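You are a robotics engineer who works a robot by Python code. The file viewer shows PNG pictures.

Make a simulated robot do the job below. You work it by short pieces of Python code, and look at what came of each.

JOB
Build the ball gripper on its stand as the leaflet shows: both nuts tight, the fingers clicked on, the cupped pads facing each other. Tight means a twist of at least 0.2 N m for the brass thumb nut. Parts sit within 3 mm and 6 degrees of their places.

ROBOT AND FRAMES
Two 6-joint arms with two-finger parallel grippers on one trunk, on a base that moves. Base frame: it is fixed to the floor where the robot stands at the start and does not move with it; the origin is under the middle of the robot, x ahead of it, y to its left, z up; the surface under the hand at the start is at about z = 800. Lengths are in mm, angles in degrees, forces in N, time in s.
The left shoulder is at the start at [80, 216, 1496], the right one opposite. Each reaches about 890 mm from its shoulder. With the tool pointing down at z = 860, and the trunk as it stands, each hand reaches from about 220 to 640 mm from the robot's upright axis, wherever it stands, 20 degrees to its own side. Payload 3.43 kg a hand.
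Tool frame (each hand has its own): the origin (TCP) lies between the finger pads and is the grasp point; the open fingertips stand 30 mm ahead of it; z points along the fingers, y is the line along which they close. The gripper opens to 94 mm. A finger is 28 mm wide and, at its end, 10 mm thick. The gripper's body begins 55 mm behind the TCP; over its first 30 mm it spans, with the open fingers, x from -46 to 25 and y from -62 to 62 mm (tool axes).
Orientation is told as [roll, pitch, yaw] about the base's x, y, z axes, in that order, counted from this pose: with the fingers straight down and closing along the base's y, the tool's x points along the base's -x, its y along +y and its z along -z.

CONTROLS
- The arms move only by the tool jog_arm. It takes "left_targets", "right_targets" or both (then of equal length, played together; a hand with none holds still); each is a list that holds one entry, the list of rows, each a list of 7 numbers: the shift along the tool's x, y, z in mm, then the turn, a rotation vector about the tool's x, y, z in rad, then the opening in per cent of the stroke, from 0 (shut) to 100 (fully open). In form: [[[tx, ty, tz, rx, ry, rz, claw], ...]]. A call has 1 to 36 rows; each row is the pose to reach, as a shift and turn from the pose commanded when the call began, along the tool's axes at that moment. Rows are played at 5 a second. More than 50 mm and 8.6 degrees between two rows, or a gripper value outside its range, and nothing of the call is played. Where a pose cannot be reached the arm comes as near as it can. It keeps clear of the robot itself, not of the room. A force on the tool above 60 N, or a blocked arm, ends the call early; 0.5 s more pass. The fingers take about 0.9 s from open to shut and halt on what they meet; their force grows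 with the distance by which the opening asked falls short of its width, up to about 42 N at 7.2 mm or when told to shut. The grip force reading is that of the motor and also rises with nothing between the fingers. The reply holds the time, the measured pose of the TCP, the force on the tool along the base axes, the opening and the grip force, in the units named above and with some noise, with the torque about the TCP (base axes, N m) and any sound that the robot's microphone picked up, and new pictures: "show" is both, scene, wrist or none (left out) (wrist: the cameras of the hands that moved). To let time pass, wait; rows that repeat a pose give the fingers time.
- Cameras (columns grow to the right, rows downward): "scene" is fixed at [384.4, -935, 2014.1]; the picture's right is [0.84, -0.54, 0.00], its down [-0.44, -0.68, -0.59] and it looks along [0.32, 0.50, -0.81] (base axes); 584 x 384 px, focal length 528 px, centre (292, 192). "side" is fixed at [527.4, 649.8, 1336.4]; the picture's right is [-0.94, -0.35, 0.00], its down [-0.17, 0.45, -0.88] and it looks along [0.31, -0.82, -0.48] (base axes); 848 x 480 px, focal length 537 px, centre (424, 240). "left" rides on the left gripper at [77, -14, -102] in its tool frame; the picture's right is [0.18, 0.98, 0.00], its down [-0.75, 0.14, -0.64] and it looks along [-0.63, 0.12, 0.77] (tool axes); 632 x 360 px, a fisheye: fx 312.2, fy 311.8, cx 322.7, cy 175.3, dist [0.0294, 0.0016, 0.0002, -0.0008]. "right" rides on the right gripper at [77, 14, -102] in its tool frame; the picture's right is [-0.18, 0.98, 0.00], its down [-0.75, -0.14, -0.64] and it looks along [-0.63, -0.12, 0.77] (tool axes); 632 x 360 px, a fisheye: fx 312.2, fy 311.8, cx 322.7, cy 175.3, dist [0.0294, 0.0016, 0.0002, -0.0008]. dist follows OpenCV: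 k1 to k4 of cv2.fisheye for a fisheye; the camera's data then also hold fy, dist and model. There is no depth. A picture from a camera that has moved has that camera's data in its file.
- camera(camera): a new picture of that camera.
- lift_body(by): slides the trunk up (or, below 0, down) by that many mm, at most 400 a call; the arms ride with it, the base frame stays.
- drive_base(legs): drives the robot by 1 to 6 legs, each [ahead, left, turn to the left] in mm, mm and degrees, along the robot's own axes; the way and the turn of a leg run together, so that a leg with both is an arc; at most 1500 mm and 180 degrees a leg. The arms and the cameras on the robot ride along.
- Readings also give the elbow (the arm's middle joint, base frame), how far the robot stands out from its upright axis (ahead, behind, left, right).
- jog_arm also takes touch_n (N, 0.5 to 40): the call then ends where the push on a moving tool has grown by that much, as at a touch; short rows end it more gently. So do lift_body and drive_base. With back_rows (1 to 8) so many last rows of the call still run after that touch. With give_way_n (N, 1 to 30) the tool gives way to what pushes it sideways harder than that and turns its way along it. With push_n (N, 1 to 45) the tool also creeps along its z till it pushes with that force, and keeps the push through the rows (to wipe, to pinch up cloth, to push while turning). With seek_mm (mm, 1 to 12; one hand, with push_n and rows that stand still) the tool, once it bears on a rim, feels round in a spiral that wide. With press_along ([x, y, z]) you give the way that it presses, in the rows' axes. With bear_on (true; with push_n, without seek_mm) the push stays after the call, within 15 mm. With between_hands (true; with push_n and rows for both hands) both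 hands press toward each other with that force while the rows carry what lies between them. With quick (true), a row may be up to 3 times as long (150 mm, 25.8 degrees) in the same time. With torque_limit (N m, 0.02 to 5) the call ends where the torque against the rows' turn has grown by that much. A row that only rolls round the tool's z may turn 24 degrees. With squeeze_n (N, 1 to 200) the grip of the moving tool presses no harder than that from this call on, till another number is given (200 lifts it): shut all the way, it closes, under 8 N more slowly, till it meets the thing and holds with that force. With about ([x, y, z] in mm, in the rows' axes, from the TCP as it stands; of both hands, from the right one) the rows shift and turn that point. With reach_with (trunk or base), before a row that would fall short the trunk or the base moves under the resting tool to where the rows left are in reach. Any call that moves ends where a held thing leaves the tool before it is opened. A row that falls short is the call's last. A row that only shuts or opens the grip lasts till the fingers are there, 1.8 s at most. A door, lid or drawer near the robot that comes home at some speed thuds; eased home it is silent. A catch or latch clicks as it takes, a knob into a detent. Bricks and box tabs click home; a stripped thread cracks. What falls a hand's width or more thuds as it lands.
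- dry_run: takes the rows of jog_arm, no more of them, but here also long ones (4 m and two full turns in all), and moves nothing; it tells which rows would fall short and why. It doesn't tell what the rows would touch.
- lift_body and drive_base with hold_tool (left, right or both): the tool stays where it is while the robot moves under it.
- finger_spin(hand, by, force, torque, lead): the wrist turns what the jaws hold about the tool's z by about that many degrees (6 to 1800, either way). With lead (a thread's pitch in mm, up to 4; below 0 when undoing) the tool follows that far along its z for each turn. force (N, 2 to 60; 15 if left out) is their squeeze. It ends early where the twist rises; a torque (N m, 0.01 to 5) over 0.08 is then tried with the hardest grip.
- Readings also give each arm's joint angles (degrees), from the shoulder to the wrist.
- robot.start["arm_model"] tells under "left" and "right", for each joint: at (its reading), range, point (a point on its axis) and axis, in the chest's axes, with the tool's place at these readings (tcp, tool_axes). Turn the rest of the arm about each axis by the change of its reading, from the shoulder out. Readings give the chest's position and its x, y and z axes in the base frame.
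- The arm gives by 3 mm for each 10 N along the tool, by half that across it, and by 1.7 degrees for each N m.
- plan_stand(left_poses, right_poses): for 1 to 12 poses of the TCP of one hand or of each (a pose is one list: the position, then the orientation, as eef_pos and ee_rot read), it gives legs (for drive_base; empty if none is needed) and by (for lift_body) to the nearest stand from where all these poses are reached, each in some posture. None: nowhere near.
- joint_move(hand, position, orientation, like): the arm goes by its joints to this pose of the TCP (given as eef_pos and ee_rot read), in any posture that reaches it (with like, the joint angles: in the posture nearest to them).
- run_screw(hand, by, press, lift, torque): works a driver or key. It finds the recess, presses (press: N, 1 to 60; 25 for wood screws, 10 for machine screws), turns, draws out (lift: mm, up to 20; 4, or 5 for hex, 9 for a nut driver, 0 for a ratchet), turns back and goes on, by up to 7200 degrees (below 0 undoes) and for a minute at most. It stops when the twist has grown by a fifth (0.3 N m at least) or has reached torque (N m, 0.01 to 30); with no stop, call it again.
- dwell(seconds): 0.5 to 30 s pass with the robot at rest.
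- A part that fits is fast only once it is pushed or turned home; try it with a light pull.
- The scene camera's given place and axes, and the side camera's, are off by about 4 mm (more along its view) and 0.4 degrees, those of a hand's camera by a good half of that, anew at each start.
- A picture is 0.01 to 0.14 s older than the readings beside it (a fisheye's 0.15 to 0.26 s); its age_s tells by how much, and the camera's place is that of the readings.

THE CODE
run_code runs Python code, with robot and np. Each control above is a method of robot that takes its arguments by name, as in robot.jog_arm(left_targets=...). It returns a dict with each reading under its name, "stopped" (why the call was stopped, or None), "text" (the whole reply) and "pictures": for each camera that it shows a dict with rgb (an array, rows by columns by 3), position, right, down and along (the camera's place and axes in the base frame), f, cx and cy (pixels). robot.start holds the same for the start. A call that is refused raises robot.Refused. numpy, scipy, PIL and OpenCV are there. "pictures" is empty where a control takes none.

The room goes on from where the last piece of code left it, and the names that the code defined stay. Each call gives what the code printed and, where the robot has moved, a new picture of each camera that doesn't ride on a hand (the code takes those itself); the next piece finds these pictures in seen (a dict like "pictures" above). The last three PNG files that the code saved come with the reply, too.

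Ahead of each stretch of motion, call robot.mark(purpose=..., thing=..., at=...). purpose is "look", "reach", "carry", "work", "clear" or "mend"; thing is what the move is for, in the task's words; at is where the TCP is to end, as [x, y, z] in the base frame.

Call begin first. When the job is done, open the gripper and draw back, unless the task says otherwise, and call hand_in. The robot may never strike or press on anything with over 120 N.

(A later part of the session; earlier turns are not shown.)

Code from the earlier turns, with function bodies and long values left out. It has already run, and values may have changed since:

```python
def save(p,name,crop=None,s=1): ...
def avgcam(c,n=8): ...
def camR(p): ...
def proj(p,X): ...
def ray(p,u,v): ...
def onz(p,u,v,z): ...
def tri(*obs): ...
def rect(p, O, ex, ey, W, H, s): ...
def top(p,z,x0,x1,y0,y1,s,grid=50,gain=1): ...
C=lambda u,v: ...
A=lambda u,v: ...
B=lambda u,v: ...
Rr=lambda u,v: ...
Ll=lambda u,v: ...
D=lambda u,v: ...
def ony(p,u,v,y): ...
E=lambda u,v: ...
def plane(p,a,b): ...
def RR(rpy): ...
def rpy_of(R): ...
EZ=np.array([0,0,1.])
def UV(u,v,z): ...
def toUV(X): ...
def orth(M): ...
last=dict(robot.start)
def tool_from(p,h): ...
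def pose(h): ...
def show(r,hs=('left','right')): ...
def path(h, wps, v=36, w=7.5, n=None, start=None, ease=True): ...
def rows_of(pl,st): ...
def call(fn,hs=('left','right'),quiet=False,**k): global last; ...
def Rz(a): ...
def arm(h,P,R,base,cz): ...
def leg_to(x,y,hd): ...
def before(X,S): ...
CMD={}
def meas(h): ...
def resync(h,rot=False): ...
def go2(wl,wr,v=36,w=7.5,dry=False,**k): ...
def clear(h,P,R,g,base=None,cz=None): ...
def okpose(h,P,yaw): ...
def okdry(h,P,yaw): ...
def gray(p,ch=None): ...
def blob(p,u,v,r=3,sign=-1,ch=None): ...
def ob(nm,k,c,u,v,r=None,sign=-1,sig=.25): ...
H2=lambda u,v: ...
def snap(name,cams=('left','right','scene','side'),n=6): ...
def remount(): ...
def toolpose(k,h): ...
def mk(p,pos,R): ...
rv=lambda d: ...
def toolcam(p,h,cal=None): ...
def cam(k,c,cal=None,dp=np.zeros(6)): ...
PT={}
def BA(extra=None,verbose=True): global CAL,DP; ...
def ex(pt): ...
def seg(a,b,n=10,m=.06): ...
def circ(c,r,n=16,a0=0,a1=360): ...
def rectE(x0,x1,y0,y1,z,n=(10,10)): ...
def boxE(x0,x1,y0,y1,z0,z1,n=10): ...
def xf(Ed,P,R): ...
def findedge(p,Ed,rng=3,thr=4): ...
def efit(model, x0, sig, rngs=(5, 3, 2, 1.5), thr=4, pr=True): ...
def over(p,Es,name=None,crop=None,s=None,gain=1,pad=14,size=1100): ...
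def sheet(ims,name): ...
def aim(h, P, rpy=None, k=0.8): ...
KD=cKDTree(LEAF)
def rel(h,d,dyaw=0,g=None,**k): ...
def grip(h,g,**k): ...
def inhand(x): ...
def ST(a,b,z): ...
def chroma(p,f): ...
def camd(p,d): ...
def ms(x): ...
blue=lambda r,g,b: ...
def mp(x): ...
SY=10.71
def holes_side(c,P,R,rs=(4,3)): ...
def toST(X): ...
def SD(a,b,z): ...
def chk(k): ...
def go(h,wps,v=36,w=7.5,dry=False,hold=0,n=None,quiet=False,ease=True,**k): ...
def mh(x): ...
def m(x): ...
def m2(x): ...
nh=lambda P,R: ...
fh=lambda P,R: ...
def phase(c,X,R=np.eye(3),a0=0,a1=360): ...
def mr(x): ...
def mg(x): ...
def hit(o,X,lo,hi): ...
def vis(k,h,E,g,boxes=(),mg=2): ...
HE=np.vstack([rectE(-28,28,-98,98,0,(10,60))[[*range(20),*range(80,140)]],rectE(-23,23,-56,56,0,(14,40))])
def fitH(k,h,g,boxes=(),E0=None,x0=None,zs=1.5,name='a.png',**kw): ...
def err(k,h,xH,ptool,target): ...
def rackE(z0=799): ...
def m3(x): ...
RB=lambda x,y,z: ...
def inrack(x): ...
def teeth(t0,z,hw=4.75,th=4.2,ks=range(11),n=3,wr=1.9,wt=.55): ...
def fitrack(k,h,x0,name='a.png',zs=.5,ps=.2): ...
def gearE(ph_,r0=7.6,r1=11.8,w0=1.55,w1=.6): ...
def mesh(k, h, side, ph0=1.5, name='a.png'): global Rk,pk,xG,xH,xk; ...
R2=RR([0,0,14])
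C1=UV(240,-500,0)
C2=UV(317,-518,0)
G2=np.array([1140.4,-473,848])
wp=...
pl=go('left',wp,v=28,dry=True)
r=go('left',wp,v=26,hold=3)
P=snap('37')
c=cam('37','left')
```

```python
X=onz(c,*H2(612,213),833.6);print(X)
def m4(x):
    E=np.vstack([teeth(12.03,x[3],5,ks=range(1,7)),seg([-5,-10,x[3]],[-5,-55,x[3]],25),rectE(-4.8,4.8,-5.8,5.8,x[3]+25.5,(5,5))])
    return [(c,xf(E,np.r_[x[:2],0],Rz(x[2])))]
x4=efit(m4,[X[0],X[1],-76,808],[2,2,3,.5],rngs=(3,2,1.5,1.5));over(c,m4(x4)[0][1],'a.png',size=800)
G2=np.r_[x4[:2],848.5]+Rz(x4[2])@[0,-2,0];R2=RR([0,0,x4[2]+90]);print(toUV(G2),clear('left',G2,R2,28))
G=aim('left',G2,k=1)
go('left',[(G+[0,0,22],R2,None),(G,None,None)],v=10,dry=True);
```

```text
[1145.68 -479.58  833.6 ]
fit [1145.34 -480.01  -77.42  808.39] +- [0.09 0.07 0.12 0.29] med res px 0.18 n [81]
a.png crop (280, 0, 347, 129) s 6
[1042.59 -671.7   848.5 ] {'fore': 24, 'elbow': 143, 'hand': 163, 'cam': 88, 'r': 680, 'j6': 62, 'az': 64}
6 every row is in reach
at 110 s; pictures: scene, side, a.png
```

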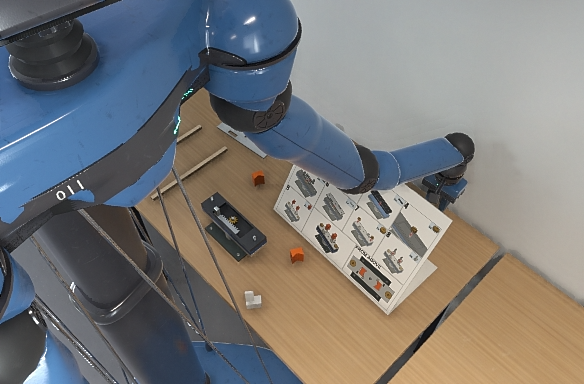

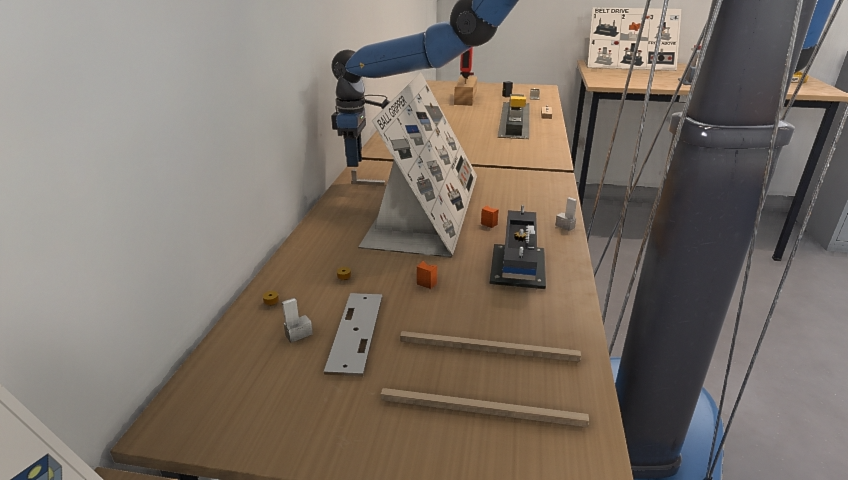

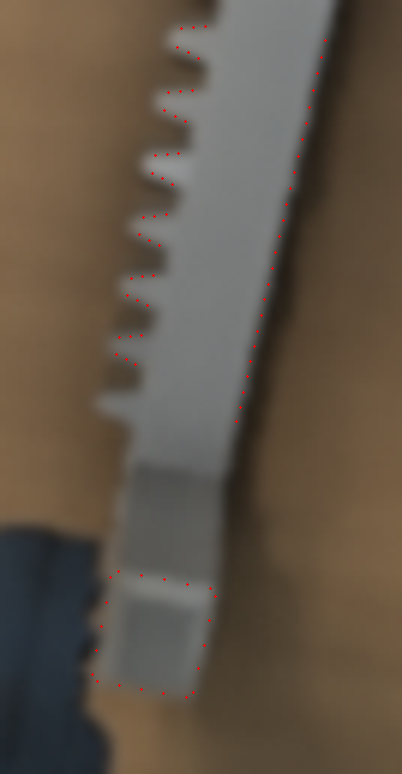

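```python
robot.mark(purpose='reach',thing='second rack',at=G2.round().tolist())
r=go('left',[(G+[0,0,22],R2,None),(G,None,None)],v=8,hold=1)
if not r['stopped']: r=grip('left',0)
P=snap('38',('left','side'));Pt,Rt=toolpose('38','left');ZPICK=Pt[2]
xk=fitrack('38','left',[-2,0,Pt[2]-807.7,0,0,0,5,.6]);pk,Rk=inrack(xk)
```

```text
t 112.3 stopped None base [405.7, -454.5, -67.7] chest [403.0, -457.7, 1504.8]
  left read [1143.0, -480.5, 848.3] [0.2, 0.2, 12.8] cam [1144.37 -480.5   848.6 ] [ 0.05  0.17 12.83] uv [1043.55 -671.92] F [0.3, 0.7, -0.2] T [0.03, 0.01, 0.03] w 27.5 0.1 q [64.2, 39.5, 0.0, 19.1, -0.1, -58.8, 16.5]
   | left joints allow a turn about the tool's z of: [180.0, -150.0]
  cmd [1144.03 -480.76  846.13] [ 0.    0.   12.58] stand-frame cmd [ 421.53 -339.82  846.13] meas [ 421.23 -339.5   848.45]
t 113.0 stopped None base [405.8, -454.5, -67.7] chest [403.3, -457.6, 1504.8]
  left read [1143.0, -480.6, 847.9] [0.2, 0.2, 12.8] cam [1144.43 -480.51  848.07] [ 0.05  0.2  12.83] uv [1043.6  -671.94] F [-0.1, 0.2, -0.4] T [-0.05, -0.03, 0.01] w 8.4 42.0 q [64.2, 39.7, 0.0, 18.6, -0.1, -58.6, 16.5]
   | left_mean force: [-0.09, 0.26, -0.29]
   | right_mean force: [-0.15, 0.12, -0.11]
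   | left joints allow a turn about the tool's z of: [180.0, -150.0]
  cmd [1144.03 -480.76  846.13] [ 0.    0.   12.58] stand-frame cmd [ 421.53 -339.82  846.13] meas [ 421.25 -339.56  847.98]
fit [-2.21 -0.02 40.07  0.   -0.    0.33  5.14  0.57] +- [0.09 0.09 0.28 0.1  0.2  0.13 0.03 0.03] med res px 0.07 n [76]
a.png crop (297, 0, 371, 119) s 7
at 113 s; pictures: scene, side, a.png
```

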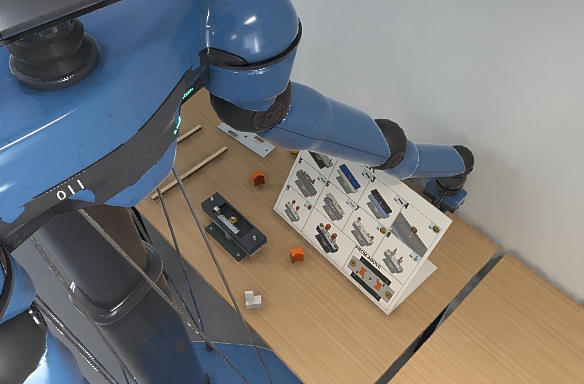

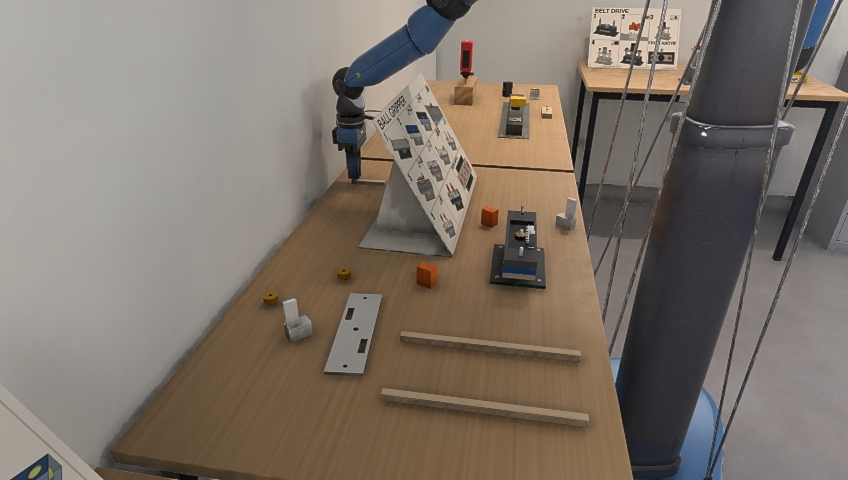

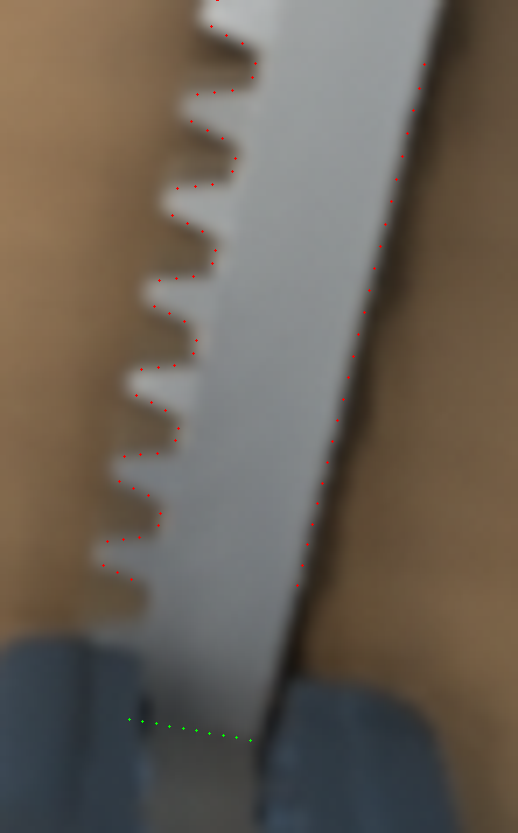

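```python
robot.mark(purpose='carry',thing='second rack',at=ST(17,-38,910).round().tolist())
b=last['robot x, y, heading'];p0=CMD['left'][0]
wp=[(p0+UV(-3,0,70),None,None),(UV(1036,-700,965),None,None),(UV(1008,-795,1005),None,None),(UV(940,-855,1015),[0,0,9],None),(UV(830,-858,1012),[0,0,-5],None),(UV(730,-860,1005),[0,0,-40],None),(RB(390,170,985),[0,0,-105],None)]
pl=go('left',wp,v=30,dry=True)
print([(min(list(clear('left',*x).values())[:4]),int(KD.query(x[0]+np.array([[t,0,45] for t in(0,40,78)])@x[1].T)[0].min())) for x in pl])
r=go('left',wp,v=30)
F_=UV(284,-190,0)
```

```text
30 every row is in reach
[(21, 188), (25, 172), (36, 157), (42, 142), (40, 128), (39, 116), (40, 104), (48, 93), (59, 84), (62, 78), (45, 80), (34, 82), (31, 80), (41, 81), (41, 83), (51, 88), (63, 94), (77, 101), (91, 110), (107, 120), (122, 129), (133, 137), (144, 146), (155, 154), (167, 160), (179, 166), (191, 171), (204, 177), (217, 184), (223, 187)]
t 119.4 stopped None base [405.8, -454.5, -67.7] chest [402.9, -457.8, 1504.8]
  left read [709.7, -751.5, 984.8] [0.1, 0.3, -104.8] cam [ 709.45 -752.4   986.18] [  -0.07    0.16 -104.87] uv [ 568.02 -864.17] F [0.4, -0.9, -1.3] T [0.0, 0.04, 0.01] w 8.4 41.6 q [-8.1, -6.4, 0.0, 111.8, -0.1, -105.6, -28.9]
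   | left joints allow a turn about the tool's z of: [140.0, -200.0]
  cmd [ 711.07 -750.82  985.  ] [   0.    0. -105.] stand-frame cmd [ -54.08 -524.71  985.  ] meas [ -55.76 -525.54  985.49]
at 119 s; pictures: scene, side
```

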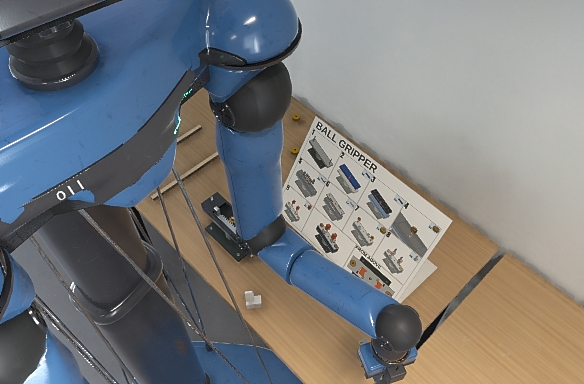

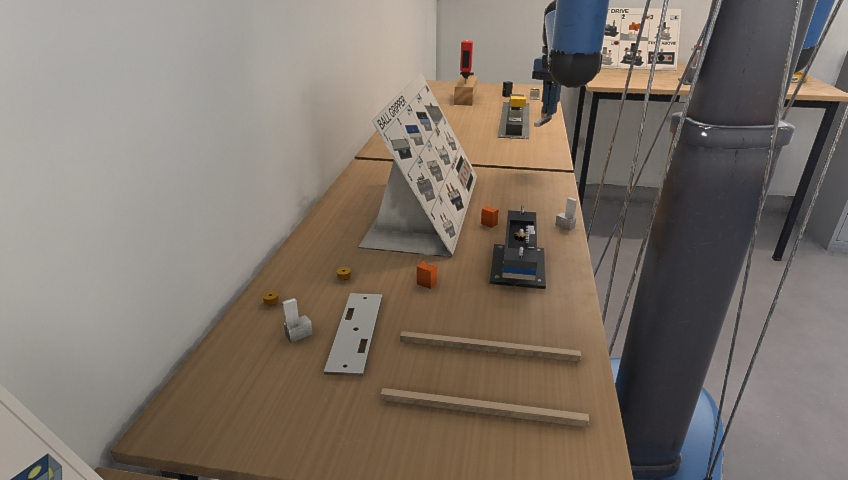

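```python
M_=UV(274,-380,0);l1=leg_to(M_[0],M_[1],-58)
sv=last;last={'robot x, y, heading':[M_[0],M_[1],-58]};l2=leg_to(F_[0],F_[1],-35);last=sv
r=call('drive_base',legs=[l1,l2])
for h in('left','right'): resync(h,True)
print(toUV(np.array(last['chest position'])),last['chest axes'])
P=snap('39');c=cam('39','left');over(c,xf(HE,ST(0,0,868.5),Rz(SY)),'a.png',crop=(0,0,632,360),s=2)
```

```text
t 122.0 stopped None base [310.0, -135.5, -34.9] chest [308.5, -127.2, 1505.4]
  left read [726.7, -212.0, 986.1] [-0.1, -0.2, -71.7] cam [ 725.93 -211.4   986.63] [ -0.19  -0.19 -71.7 ] uv [ 678.19 -334.24] F [-0.9, 0.6, -0.9] T [-0.09, -0.06, -0.01] w 8.4 41.9 q [-8.0, -6.5, 0.0, 111.9, 0.0, -105.5, -28.9]
  right read [479.3, -651.5, 1033.2] [-0.7, 0.0, 6.2] cam [ 480.1  -650.79 1034.8 ] [-0.56 -0.1   6.12] uv [ 359.79 -724.27] F [0.1, 0.2, 0.2] T [-0.05, -0.01, 0.01] w 40.4 0.1 q [17.5, 4.8, 0.0, 107.7, -0.1, -112.3, -58.6]
[ 281.73 -178.84 1505.4 ] [[0.8204, -0.5718, 0.0043], [0.5718, 0.8204, -0.0042], [-0.0011, 0.0059, 1.0]]
a.png crop (0, 0, 632, 360) s 2
at 122 s; pictures: scene, side, a.png
```

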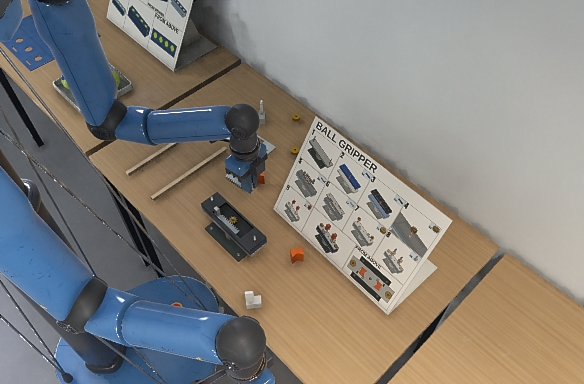

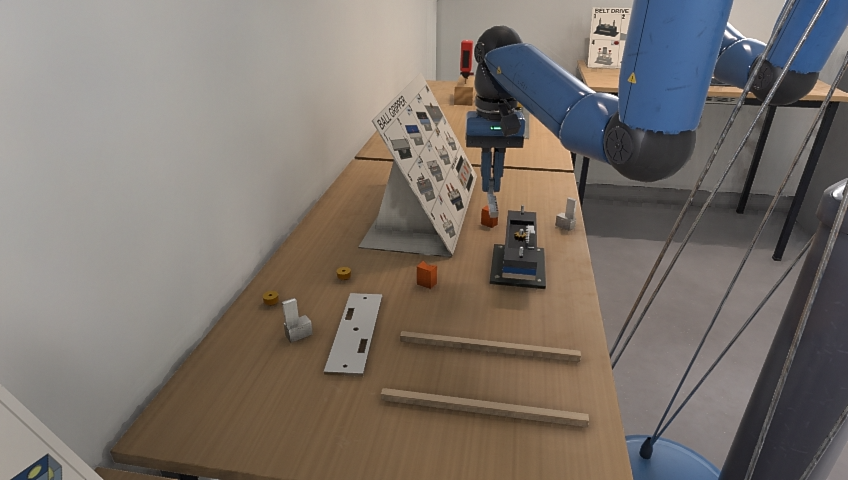

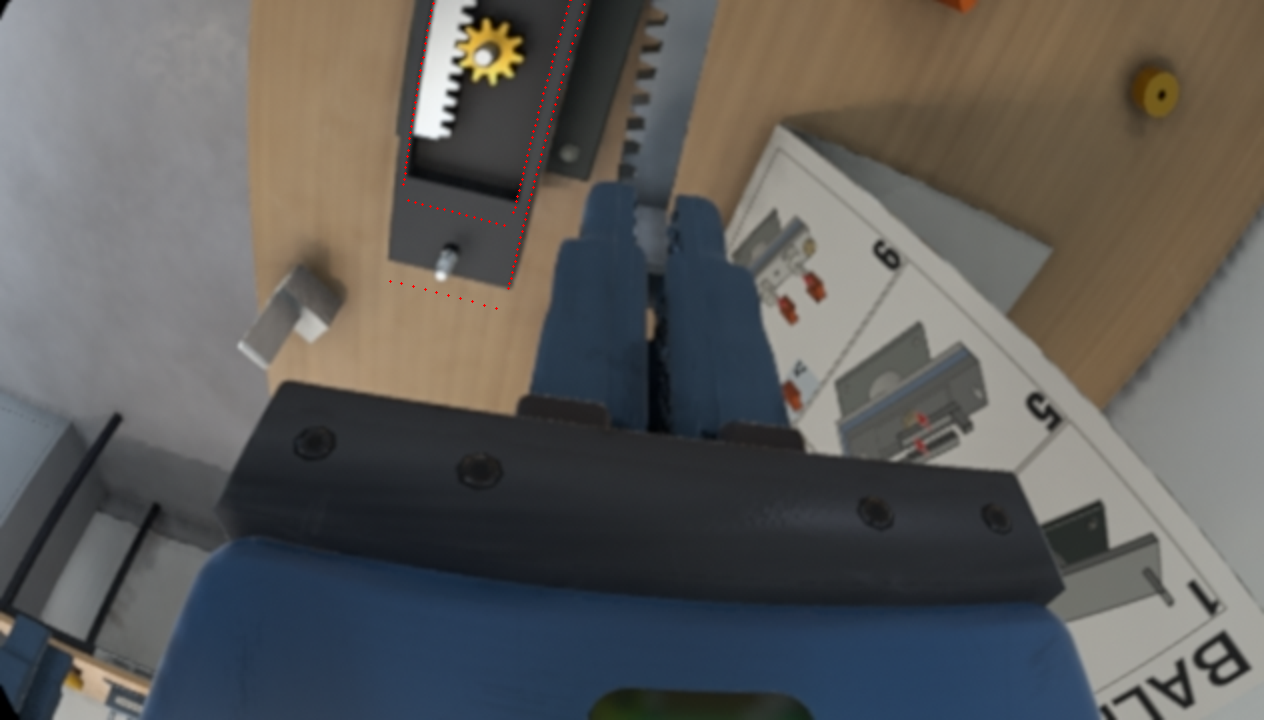

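```python
r=call('dwell',('left',),seconds=2);print(last['chest axes'])
for h in('left','right'): resync(h,True)
T=ST(17.6,-37.5,925)
r=go('left',[(T+[0,0,22],[0,0,SY-90+.2],None),(T,None,None)],v=22,hold=2)
P=snap('40',('left','side'));pr,e,gap,want=mesh('40','left',-1)
```

```text
t 124.0 stopped None base [310.0, -135.6, -34.9] chest [310.8, -136.5, 1507.4]
  left read [727.0, -216.7, 985.2] [0.0, 0.2, -71.8] cam [ 727.85 -216.96  986.6 ] [ -0.04   0.15 -71.73] uv [ 679.11 -340.05] F [-0.2, 0.7, -1.1] T [-0.02, 0.0, 0.0] w 8.4 42.0 q [-8.1, -6.4, 0.0, 111.8, -0.1, -105.6, -28.8]
   | left_mean force: [0.15, 0.06, -1.1]
   | right_mean force: [0.11, -0.01, 0.02]
[[0.8203, -0.5719, 0.0001], [0.5719, 0.8203, -0.0003], [0.0001, 0.0003, 1.0]]
t 125.6 stopped None base [310.0, -135.6, -34.9] chest [311.0, -137.0, 1507.4]
  left read [690.1, -259.1, 923.7] [-0.2, 0.1, -79.0] cam [ 691.09 -258.12  924.73] [ -0.13   0.12 -79.06] uv [ 635.77 -374.21] F [-0.3, -0.1, -1.0] T [-0.02, 0.01, 0.01] w 8.4 42.3 q [-18.0, -6.0, 0.0, 100.4, 0.1, -94.5, -26.1]
   | left_mean force: [0.15, 0.21, -1.51]
   | right_mean force: [0.09, -0.1, -0.26]
   | left joints allow a turn about the tool's z of: [140.0, -190.0]
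  cmd [ 690.96 -258.78  925.  ] [  0.     0.   -79.09] stand-frame cmd [ 17.6 -37.5 925. ] meas [ 17.27 -37.27 924.21]
fit [-2.28  0.14 40.16  0.    0.02  0.06  5.26  0.63] +- [0.11 0.1  0.23 0.1  0.48 0.15 0.03 0.03] med res px 0.14 n [76]
fit [ -0.61  -0.95 867.36  -0.16] +- [0.05 0.19 0.26 0.09] med res px 0.23 n [101]
fit [ 0.52  0.34 -0.51  0.98  0.9 ] +- [0.03 0.1  0.4  0.16 0.03] med res px 0.14 n [58]
rack post [ 18.02 -38.47  16.69] angles [  -0.13   -0.17 -179.63] gap [17.76  1.83 16.78] tail [17.51 39.53 16.87] pinion tooth v 0.5138120215712982
a.png crop (190, 0, 450, 180) s 5
at 126 s; pictures: scene, side, a.png
```

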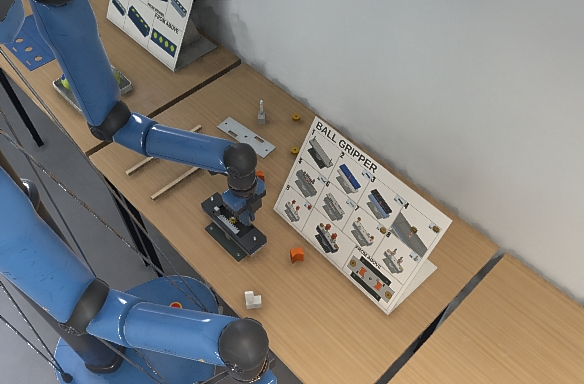

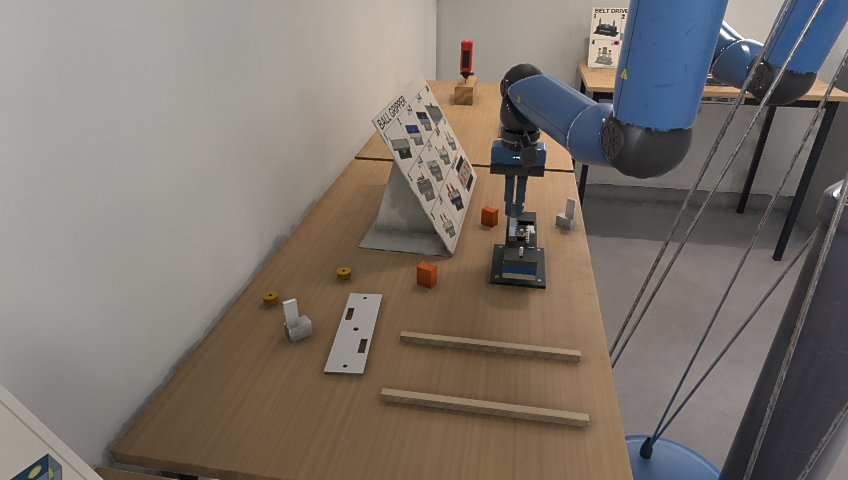

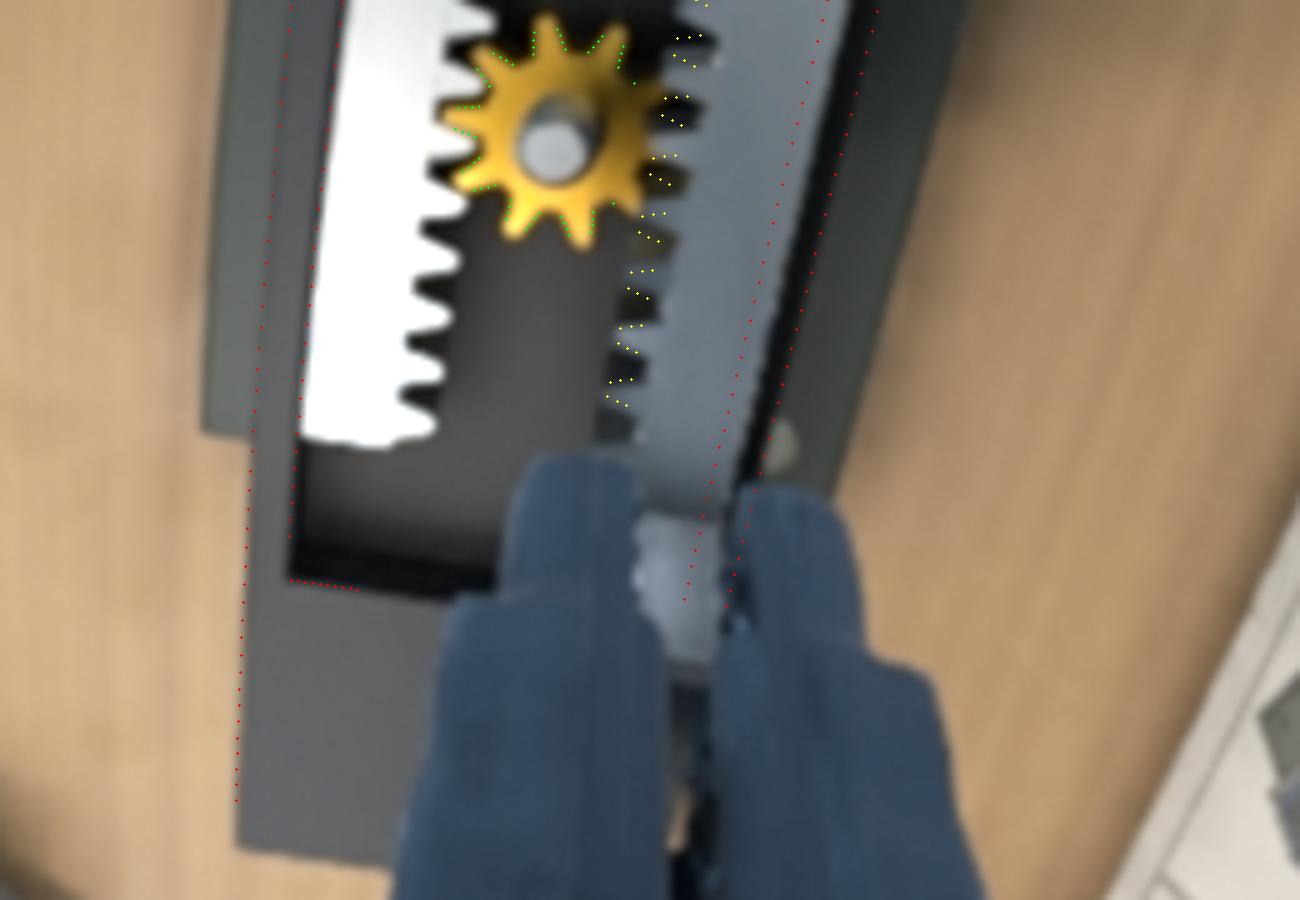

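```python
r=rel('left',SD(-.6,-1.1,-3),-.25,n=2,hold=2,quiet=True)
P=snap('41',('left',));pr,e,gap,want=mesh('41','left',-1)
du,dv=17.45-gap[0],want-gap[1];print(du,dv)
if abs(du)<1.3 and abs(dv)<1.3:
    p0=CMD['left'][0]+SD(.6*du,.6*dv,0)
    r=go('left',[(p0-[0,0,1],None,None),(p0-[0,0,16],None,None)],v=2.2,touch_n=4,hold=1)
    P=snap('42',('left',));pr,e,gap,want=mesh('42','left',-1)
```

```text
fit [-2.27  0.15 40.22  0.    0.1   0.07  5.26  0.66] +- [0.11 0.09 0.23 0.1  0.48 0.14 0.03 0.03] med res px 0.09 n [76]
fit [  0.04  -0.95 867.69  -0.55] +- [0.04 0.16 0.21 0.07] med res px 0.24 n [101]
fit [ 0.54  0.26 -0.5   0.81  0.89] +- [0.03 0.1  0.4  0.18 0.03] med res px 0.14 n [56]
rack post [ 17.23 -39.51  14.  ] angles [  -0.2    -0.12 -179.74] gap [17.05  0.79 14.14] tail [16.87 38.49 14.28] pinion tooth v 0.40296947980915465
a.png crop (190, 0, 450, 180) s 5
0.4045752341248381 -0.38761034538579875
t 129.0 stopped stopped in row 9 (left hand): the force on the tool changed by as much as was asked; the commanded pose now lies on the row's line, as far along as the tool got base [310.0, -135.6, -34.9] chest [310.0, -135.9, 1505.7]
  left read [690.2, -259.0, 908.3] [-0.1, 0.2, -79.5] cam [ 690.05 -259.92  909.59] [ -0.16   0.21 -79.58] uv [ 634.43 -375.8 ] F [-0.3, 0.0, -0.6] T [-0.04, -0.02, -0.03] w 8.4 42.5 q [-18.2, -5.7, 0.0, 97.3, 0.1, -91.9, -26.4]
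   | left joints allow a turn about the tool's z of: [140.0, -190.0]
   | stopped in row 9 (left hand): the force on the tool changed by as much as was asked; the commanded pose now lies on the row's line, as far along as the tool got
  cmd [ 690.86 -260.15  908.95] [  0.     0.   -79.34] stand-frame cmd [ 17.24 -38.83 908.95] meas [ 16.65 -38.02 908.95]
fit [-2.28  0.01 40.23  0.   -0.05  0.18  5.11  0.65] +- [0.11 0.09 0.22 0.1  0.5  0.14 0.03 0.03] med res px 0.09 n [76]
fit [ -0.32  -1.03 866.92  -0.23] +- [0.05 0.19 0.25 0.07] med res px 0.6 n [120]
fit [-0.04  0.6  -0.51  1.17  0.88] +- [0.03 0.11 0.4  0.18 0.03] med res px 0.2 n [56]
rack post [ 17.03 -39.06   1.79] angles [ -0.15  -0.12 179.8 ] gap [17.17  1.24  1.89] tail [17.3  38.94  1.99] pinion tooth v 0.8021640752824076
a.png crop (190, 0, 450, 180) s 5
at 129 s; pictures: scene, side, a.png
```

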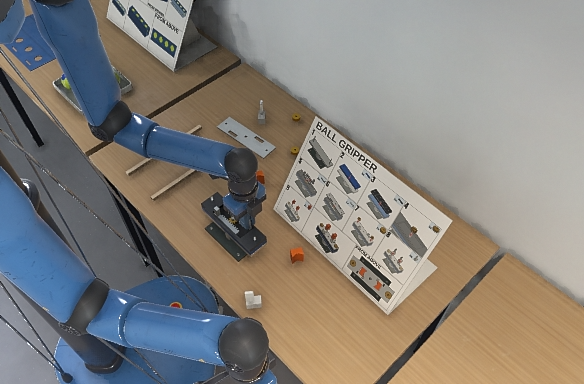

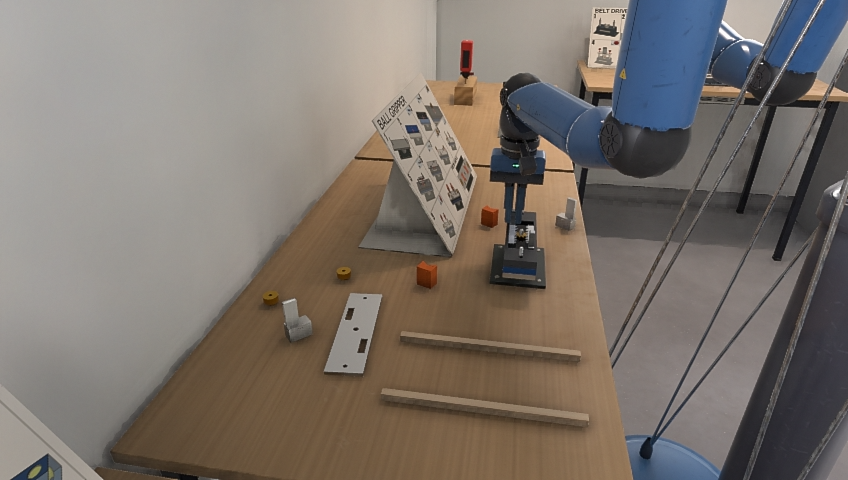

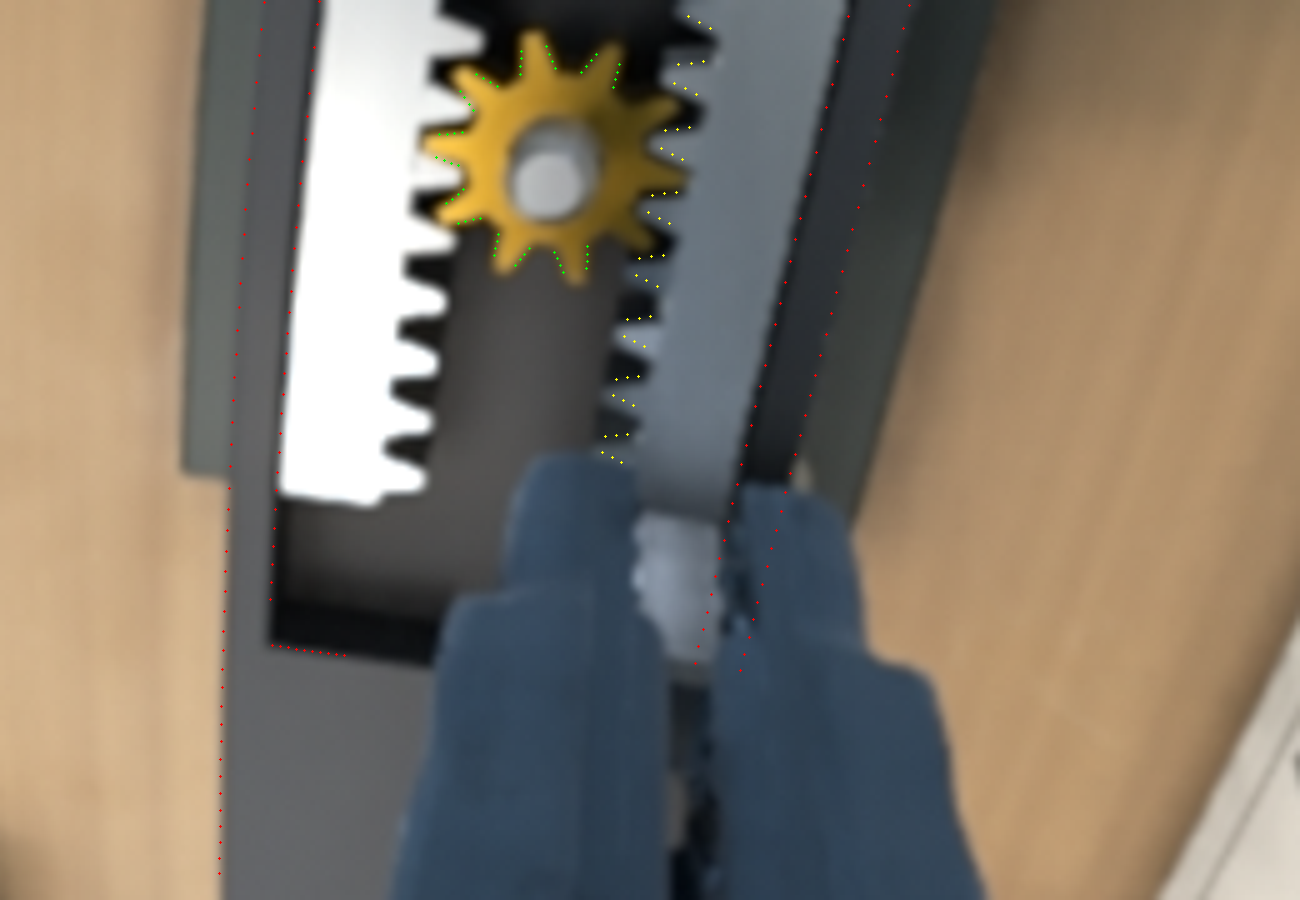

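```python
robot.mark(purpose='clear',thing='second rack',at=ST(20,45,985).round().tolist())
r=grip('left',22,quiet=True)
p0=CMD['left'][0]
r=go('left',[(p0+[0,0,30],None,None),(ST(20,45,985),None,72)],v=28,hold=2)
P=snap('43');c=cam('43','left')
HE3=np.vstack([rectE(-28,28,-98,98,0,(14,50)),seg([-10,-56,0],[8,-56,0],8)])
xH=fitH('43','left',72,(),HE3,name=None);Hp=ST(*xH[:3]);HR=Rz(SY+xH[3])
over(c,[xf(HE3,Hp,HR),np.vstack([xf(rectE(-5,5,-6,6,24.6,(5,5)),Hp+HR@[-17.1*s,40*s,0],HR) for s in(1,-1)]),np.vstack([circ(Hp+HR@[0,y,17.5],3) for y in(85,-85)])],'a.png',crop=(220,0,400,220),s=6,gain=1.1)
```

```text
t 131.5 stopped None base [310.0, -135.6, -34.9] chest [309.9, -135.9, 1505.7]
  left read [677.1, -177.4, 984.4] [0.1, 0.1, -79.6] cam [ 678.79 -177.62  986.24] [  0.14   0.16 -79.58] uv [ 637.63 -292.79] F [-0.3, -0.5, -0.2] T [-0.05, 0.01, 0.03] w 71.9 0.0 q [-9.5, -16.8, 0.0, 121.0, -0.2, -104.2, -35.2]
   | left_mean force: [-0.22, 0.01, -0.05]
   | right_mean force: [-0.11, -0.09, -0.17]
   | left joints allow a turn about the tool's z of: [130.0, -200.0]
  cmd [ 677.99 -177.27  985.  ] [  0.     0.   -79.34] stand-frame cmd [ 20.  45. 985.] meas [ 19.91  44.77 985.32]
fit [  1.15  -1.28 867.64  -0.1 ] +- [0.03 0.26 0.28 0.04] med res px 0.15 n [86]
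a.png crop (220, 0, 400, 220) s 6
at 131 s; pictures: scene, side, a.png
```

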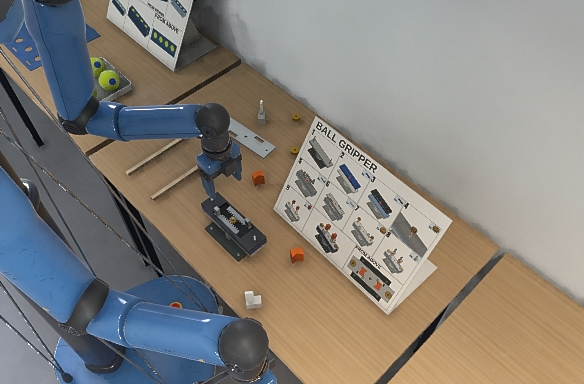

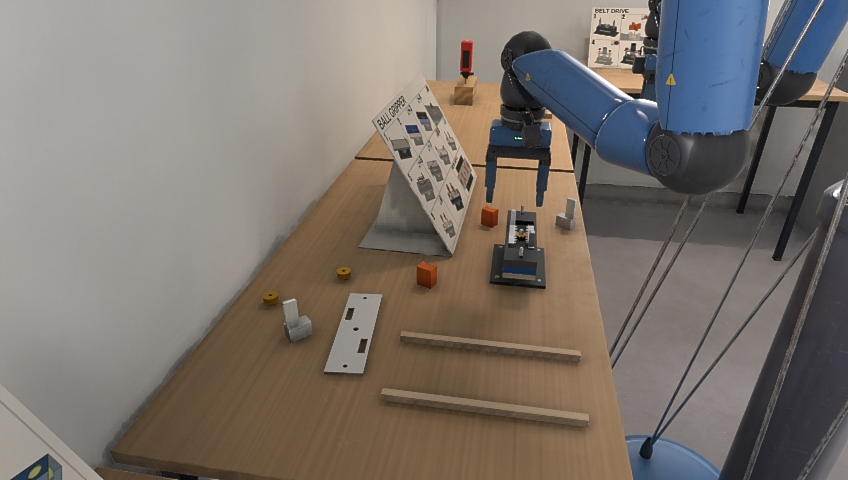

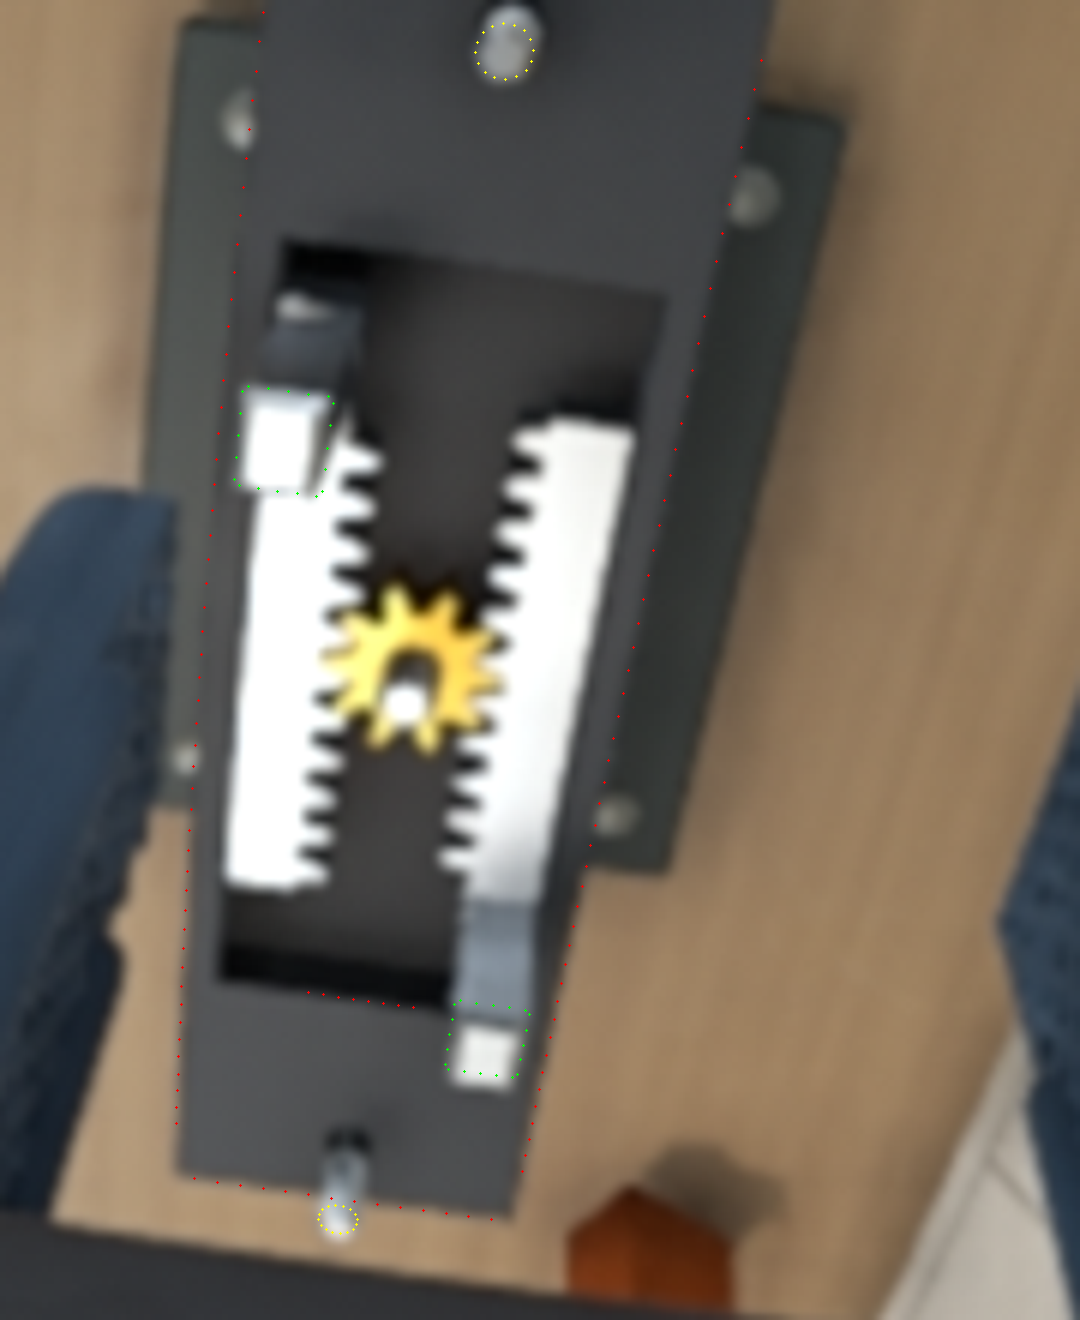

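```python
dv=PT['cr']-PT['cl'];CY=np.degrees(np.arctan2(dv[0],-dv[1]));CC=PT['cc'].copy()
Gc=np.r_[CC[:2],830.6]+Rz(CY)@[0,38,0]
robot.mark(purpose='reach',thing='cover plate',at=Gc.round().tolist())
wp=[(UV(760,-225,960),None,None),(Gc+UV(-12,-30,70),[0,0,CY-90],70),(Gc+[0,0,35],None,None),(Gc+[0,0,16],None,None)]
go('left',wp,dry=True);r=go('left',wp,v=32,hold=2)
P=snap('44');c=cam('44','left')
def covE(r=3.55,sw=5.5,su=17.1,s0=21.6,s1=56,rc=4.6):
    return np.vstack([seg([28,95,0],[28,-10,0],30),seg([-28,90,0],[-28,-10,0],30),circ([0,85,0],r,20),circ([0,0,0],rc,20),rectE(-su-sw,-su+sw,s0,s1,0,(6,14))])
def mc(x): return [(c,xf(covE(*x[4:]),x[:3],Rz(x[3])))]
xc=efit(mc,[*CC,CY,3.55,5.5,17.1,21.6,56,4.6],[2,2,1,1,1,1,1,1,1,1],rngs=(4,3,2,1.5));over(c,mc(xc)[0][1],'a.png')
print(toolpose('44','left')[0])
```

```text
12 every row is in reach
t 135.0 stopped None base [310.0, -135.6, -34.9] chest [309.8, -135.7, 1505.7]
  left read [852.7, 94.2, 847.0] [-0.1, 0.0, -73.5] cam [852.58  94.9  845.77] [ -0.05   0.03 -73.63] uv [856.11 -54.59] F [0.5, -0.2, 0.7] T [-0.01, 0.0, 0.02] w 71.9 0.1 q [50.7, 4.1, 0.0, 75.1, 0.0, -79.3, -89.4]
   | left_mean force: [0.21, -0.25, -0.19]
   | right_mean force: [-0.22, -0.27, 0.06]
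   | left joints allow a turn about the tool's z of: [80.0, -260.0]
  cmd [854.49  96.02 846.6 ] [  0.     0.   -73.55] stand-frame cmd [244.22 280.73 846.6 ] meas [242.12 279.63 846.38]
fit [865.14  58.54 803.96  16.39   3.23   5.21  17.37  22.45  55.77   4.22] +- [0.04 0.06 0.11 0.04 0.04 0.03 0.04 0.1  0.09 0.06] med res px 0.14 n [140]
a.png crop (251, 0, 421, 191) s 5
[852.64  94.55 846.38]
at 135 s; pictures: scene, side, a.png
```

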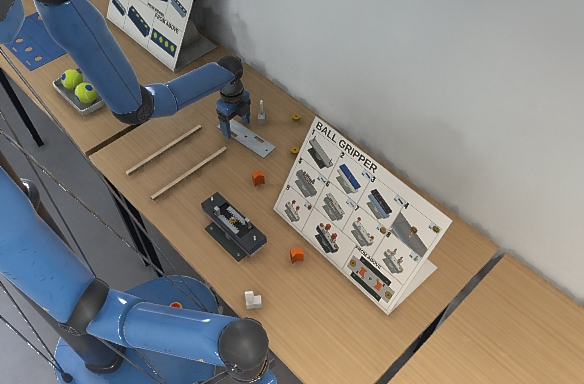

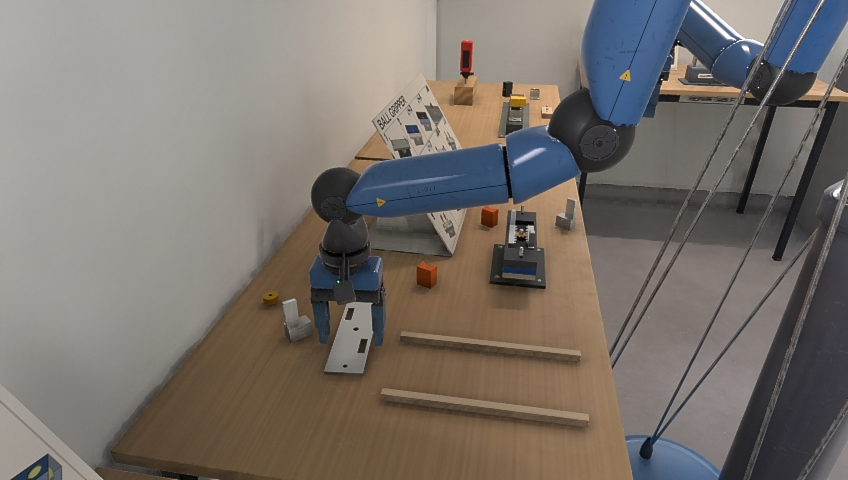

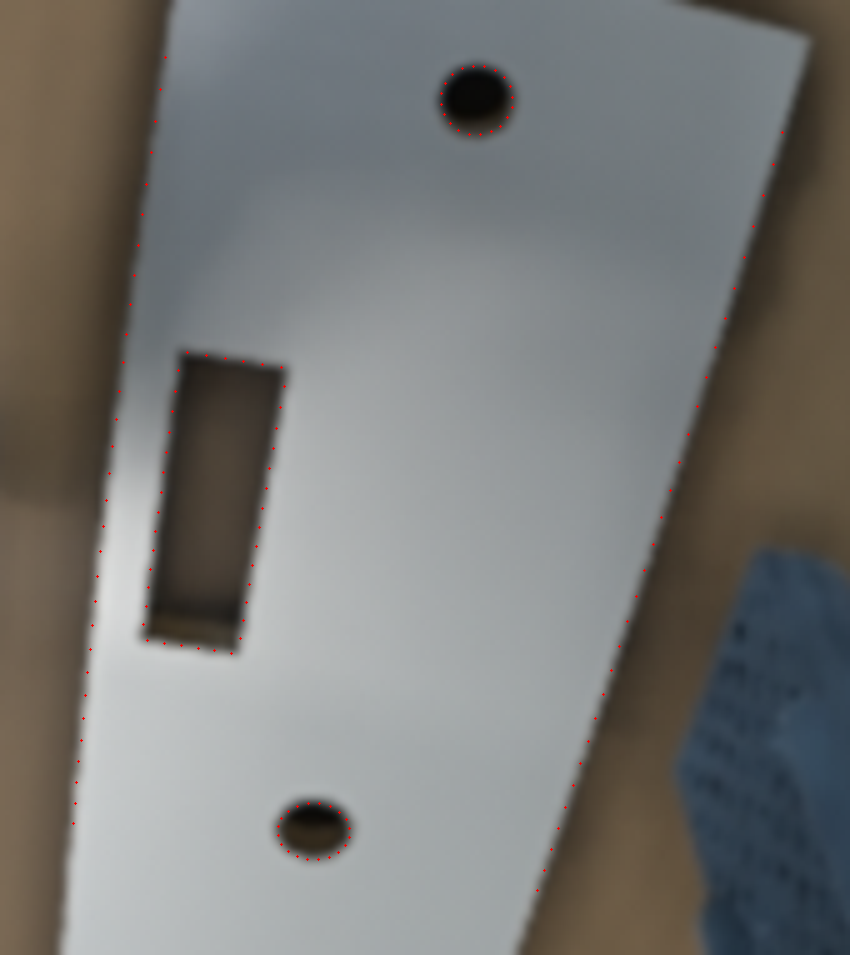

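```python
Gc=np.r_[xc[:2],0]+Rz(xc[3])@[0,38,0];d=Gc-toolpose('44','left')[0];d[2]=0
p0=CMD['left'][0]+d*.8
r=go('left',[(p0-[0,0,11],None,None)],v=6,quiet=True)
r=rel('left',[0,0,-8],v=1.3,touch_n=2.5)
r=grip('left',0)
P=snap('45',('left','side'));tc=toolcam(P['left'],'left');ZPICK=meas('left')[0][2]
def m5(x): return [(tc,xf(covE(*xc[4:]),*inhand(x)))]
xh=efit(m5,[-38,0,ZPICK-804,0,0,0],[2,2,1,.3,.5,1]);ph,Rh=inhand(xh);over(tc,m5(xh)[0][1],'a.png')
```

```text
t 138.1 stopped stopped in row 7 (left hand): the force on the tool changed by as much as was asked; the commanded pose now lies on the row's line, as far along as the tool got base [310.0, -135.6, -34.9] chest [309.7, -135.8, 1505.7]
  left read [853.5, 95.4, 829.3] [-0.1, 0.0, -73.5] cam [854.74  96.02 830.45] [ -0.05  -0.03 -73.61] uv [858.43 -53.87] F [0.4, -0.4, 0.0] T [0.01, 0.0, -0.02] w 71.9 0.1 q [50.8, 5.3, 0.0, 70.6, 0.0, -76.0, -89.5]
   | left joints allow a turn about the tool's z of: [80.0, -260.0]
   | stopped in row 7 (left hand): the force on the tool changed by as much as was asked; the commanded pose now lies on the row's line, as far along as the tool got
  cmd [855.92  96.38 829.88] [  0.     0.   -73.55] stand-frame cmd [245.68 280.81 829.88] meas [243.79 280.49 829.87]
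t 139.3 stopped None base [310.0, -135.6, -34.9] chest [309.8, -135.8, 1505.7]
  left read [853.6, 95.2, 829.3] [0.0, 0.0, -73.5] cam [854.8   95.89 830.46] [  0.05  -0.02 -73.61] uv [858.47 -54.01] F [0.0, 0.2, 0.0] T [0.06, 0.03, -0.04] w 55.4 41.7 q [50.8, 5.2, 0.0, 70.7, 0.0, -75.9, -89.4]
   | left_mean force: [-0.32, 0.14, 0.9]
   | right_mean force: [-0.08, -0.01, -0.17]
   | left joints allow a turn about the tool's z of: [80.0, -260.0]
  cmd [855.92  96.38 829.88] [  0.     0.   -73.55] stand-frame cmd [245.68 280.81 829.88] meas [243.84 280.31 829.88]
fit [-38.26   0.02  26.42  -0.11   0.36   0.1 ] +- [0.05 0.04 0.09 0.19 0.1  0.04] med res px 0.12 n [140]
a.png crop (243, 3, 426, 209) s 5
at 139 s; pictures: scene, side, a.png
```

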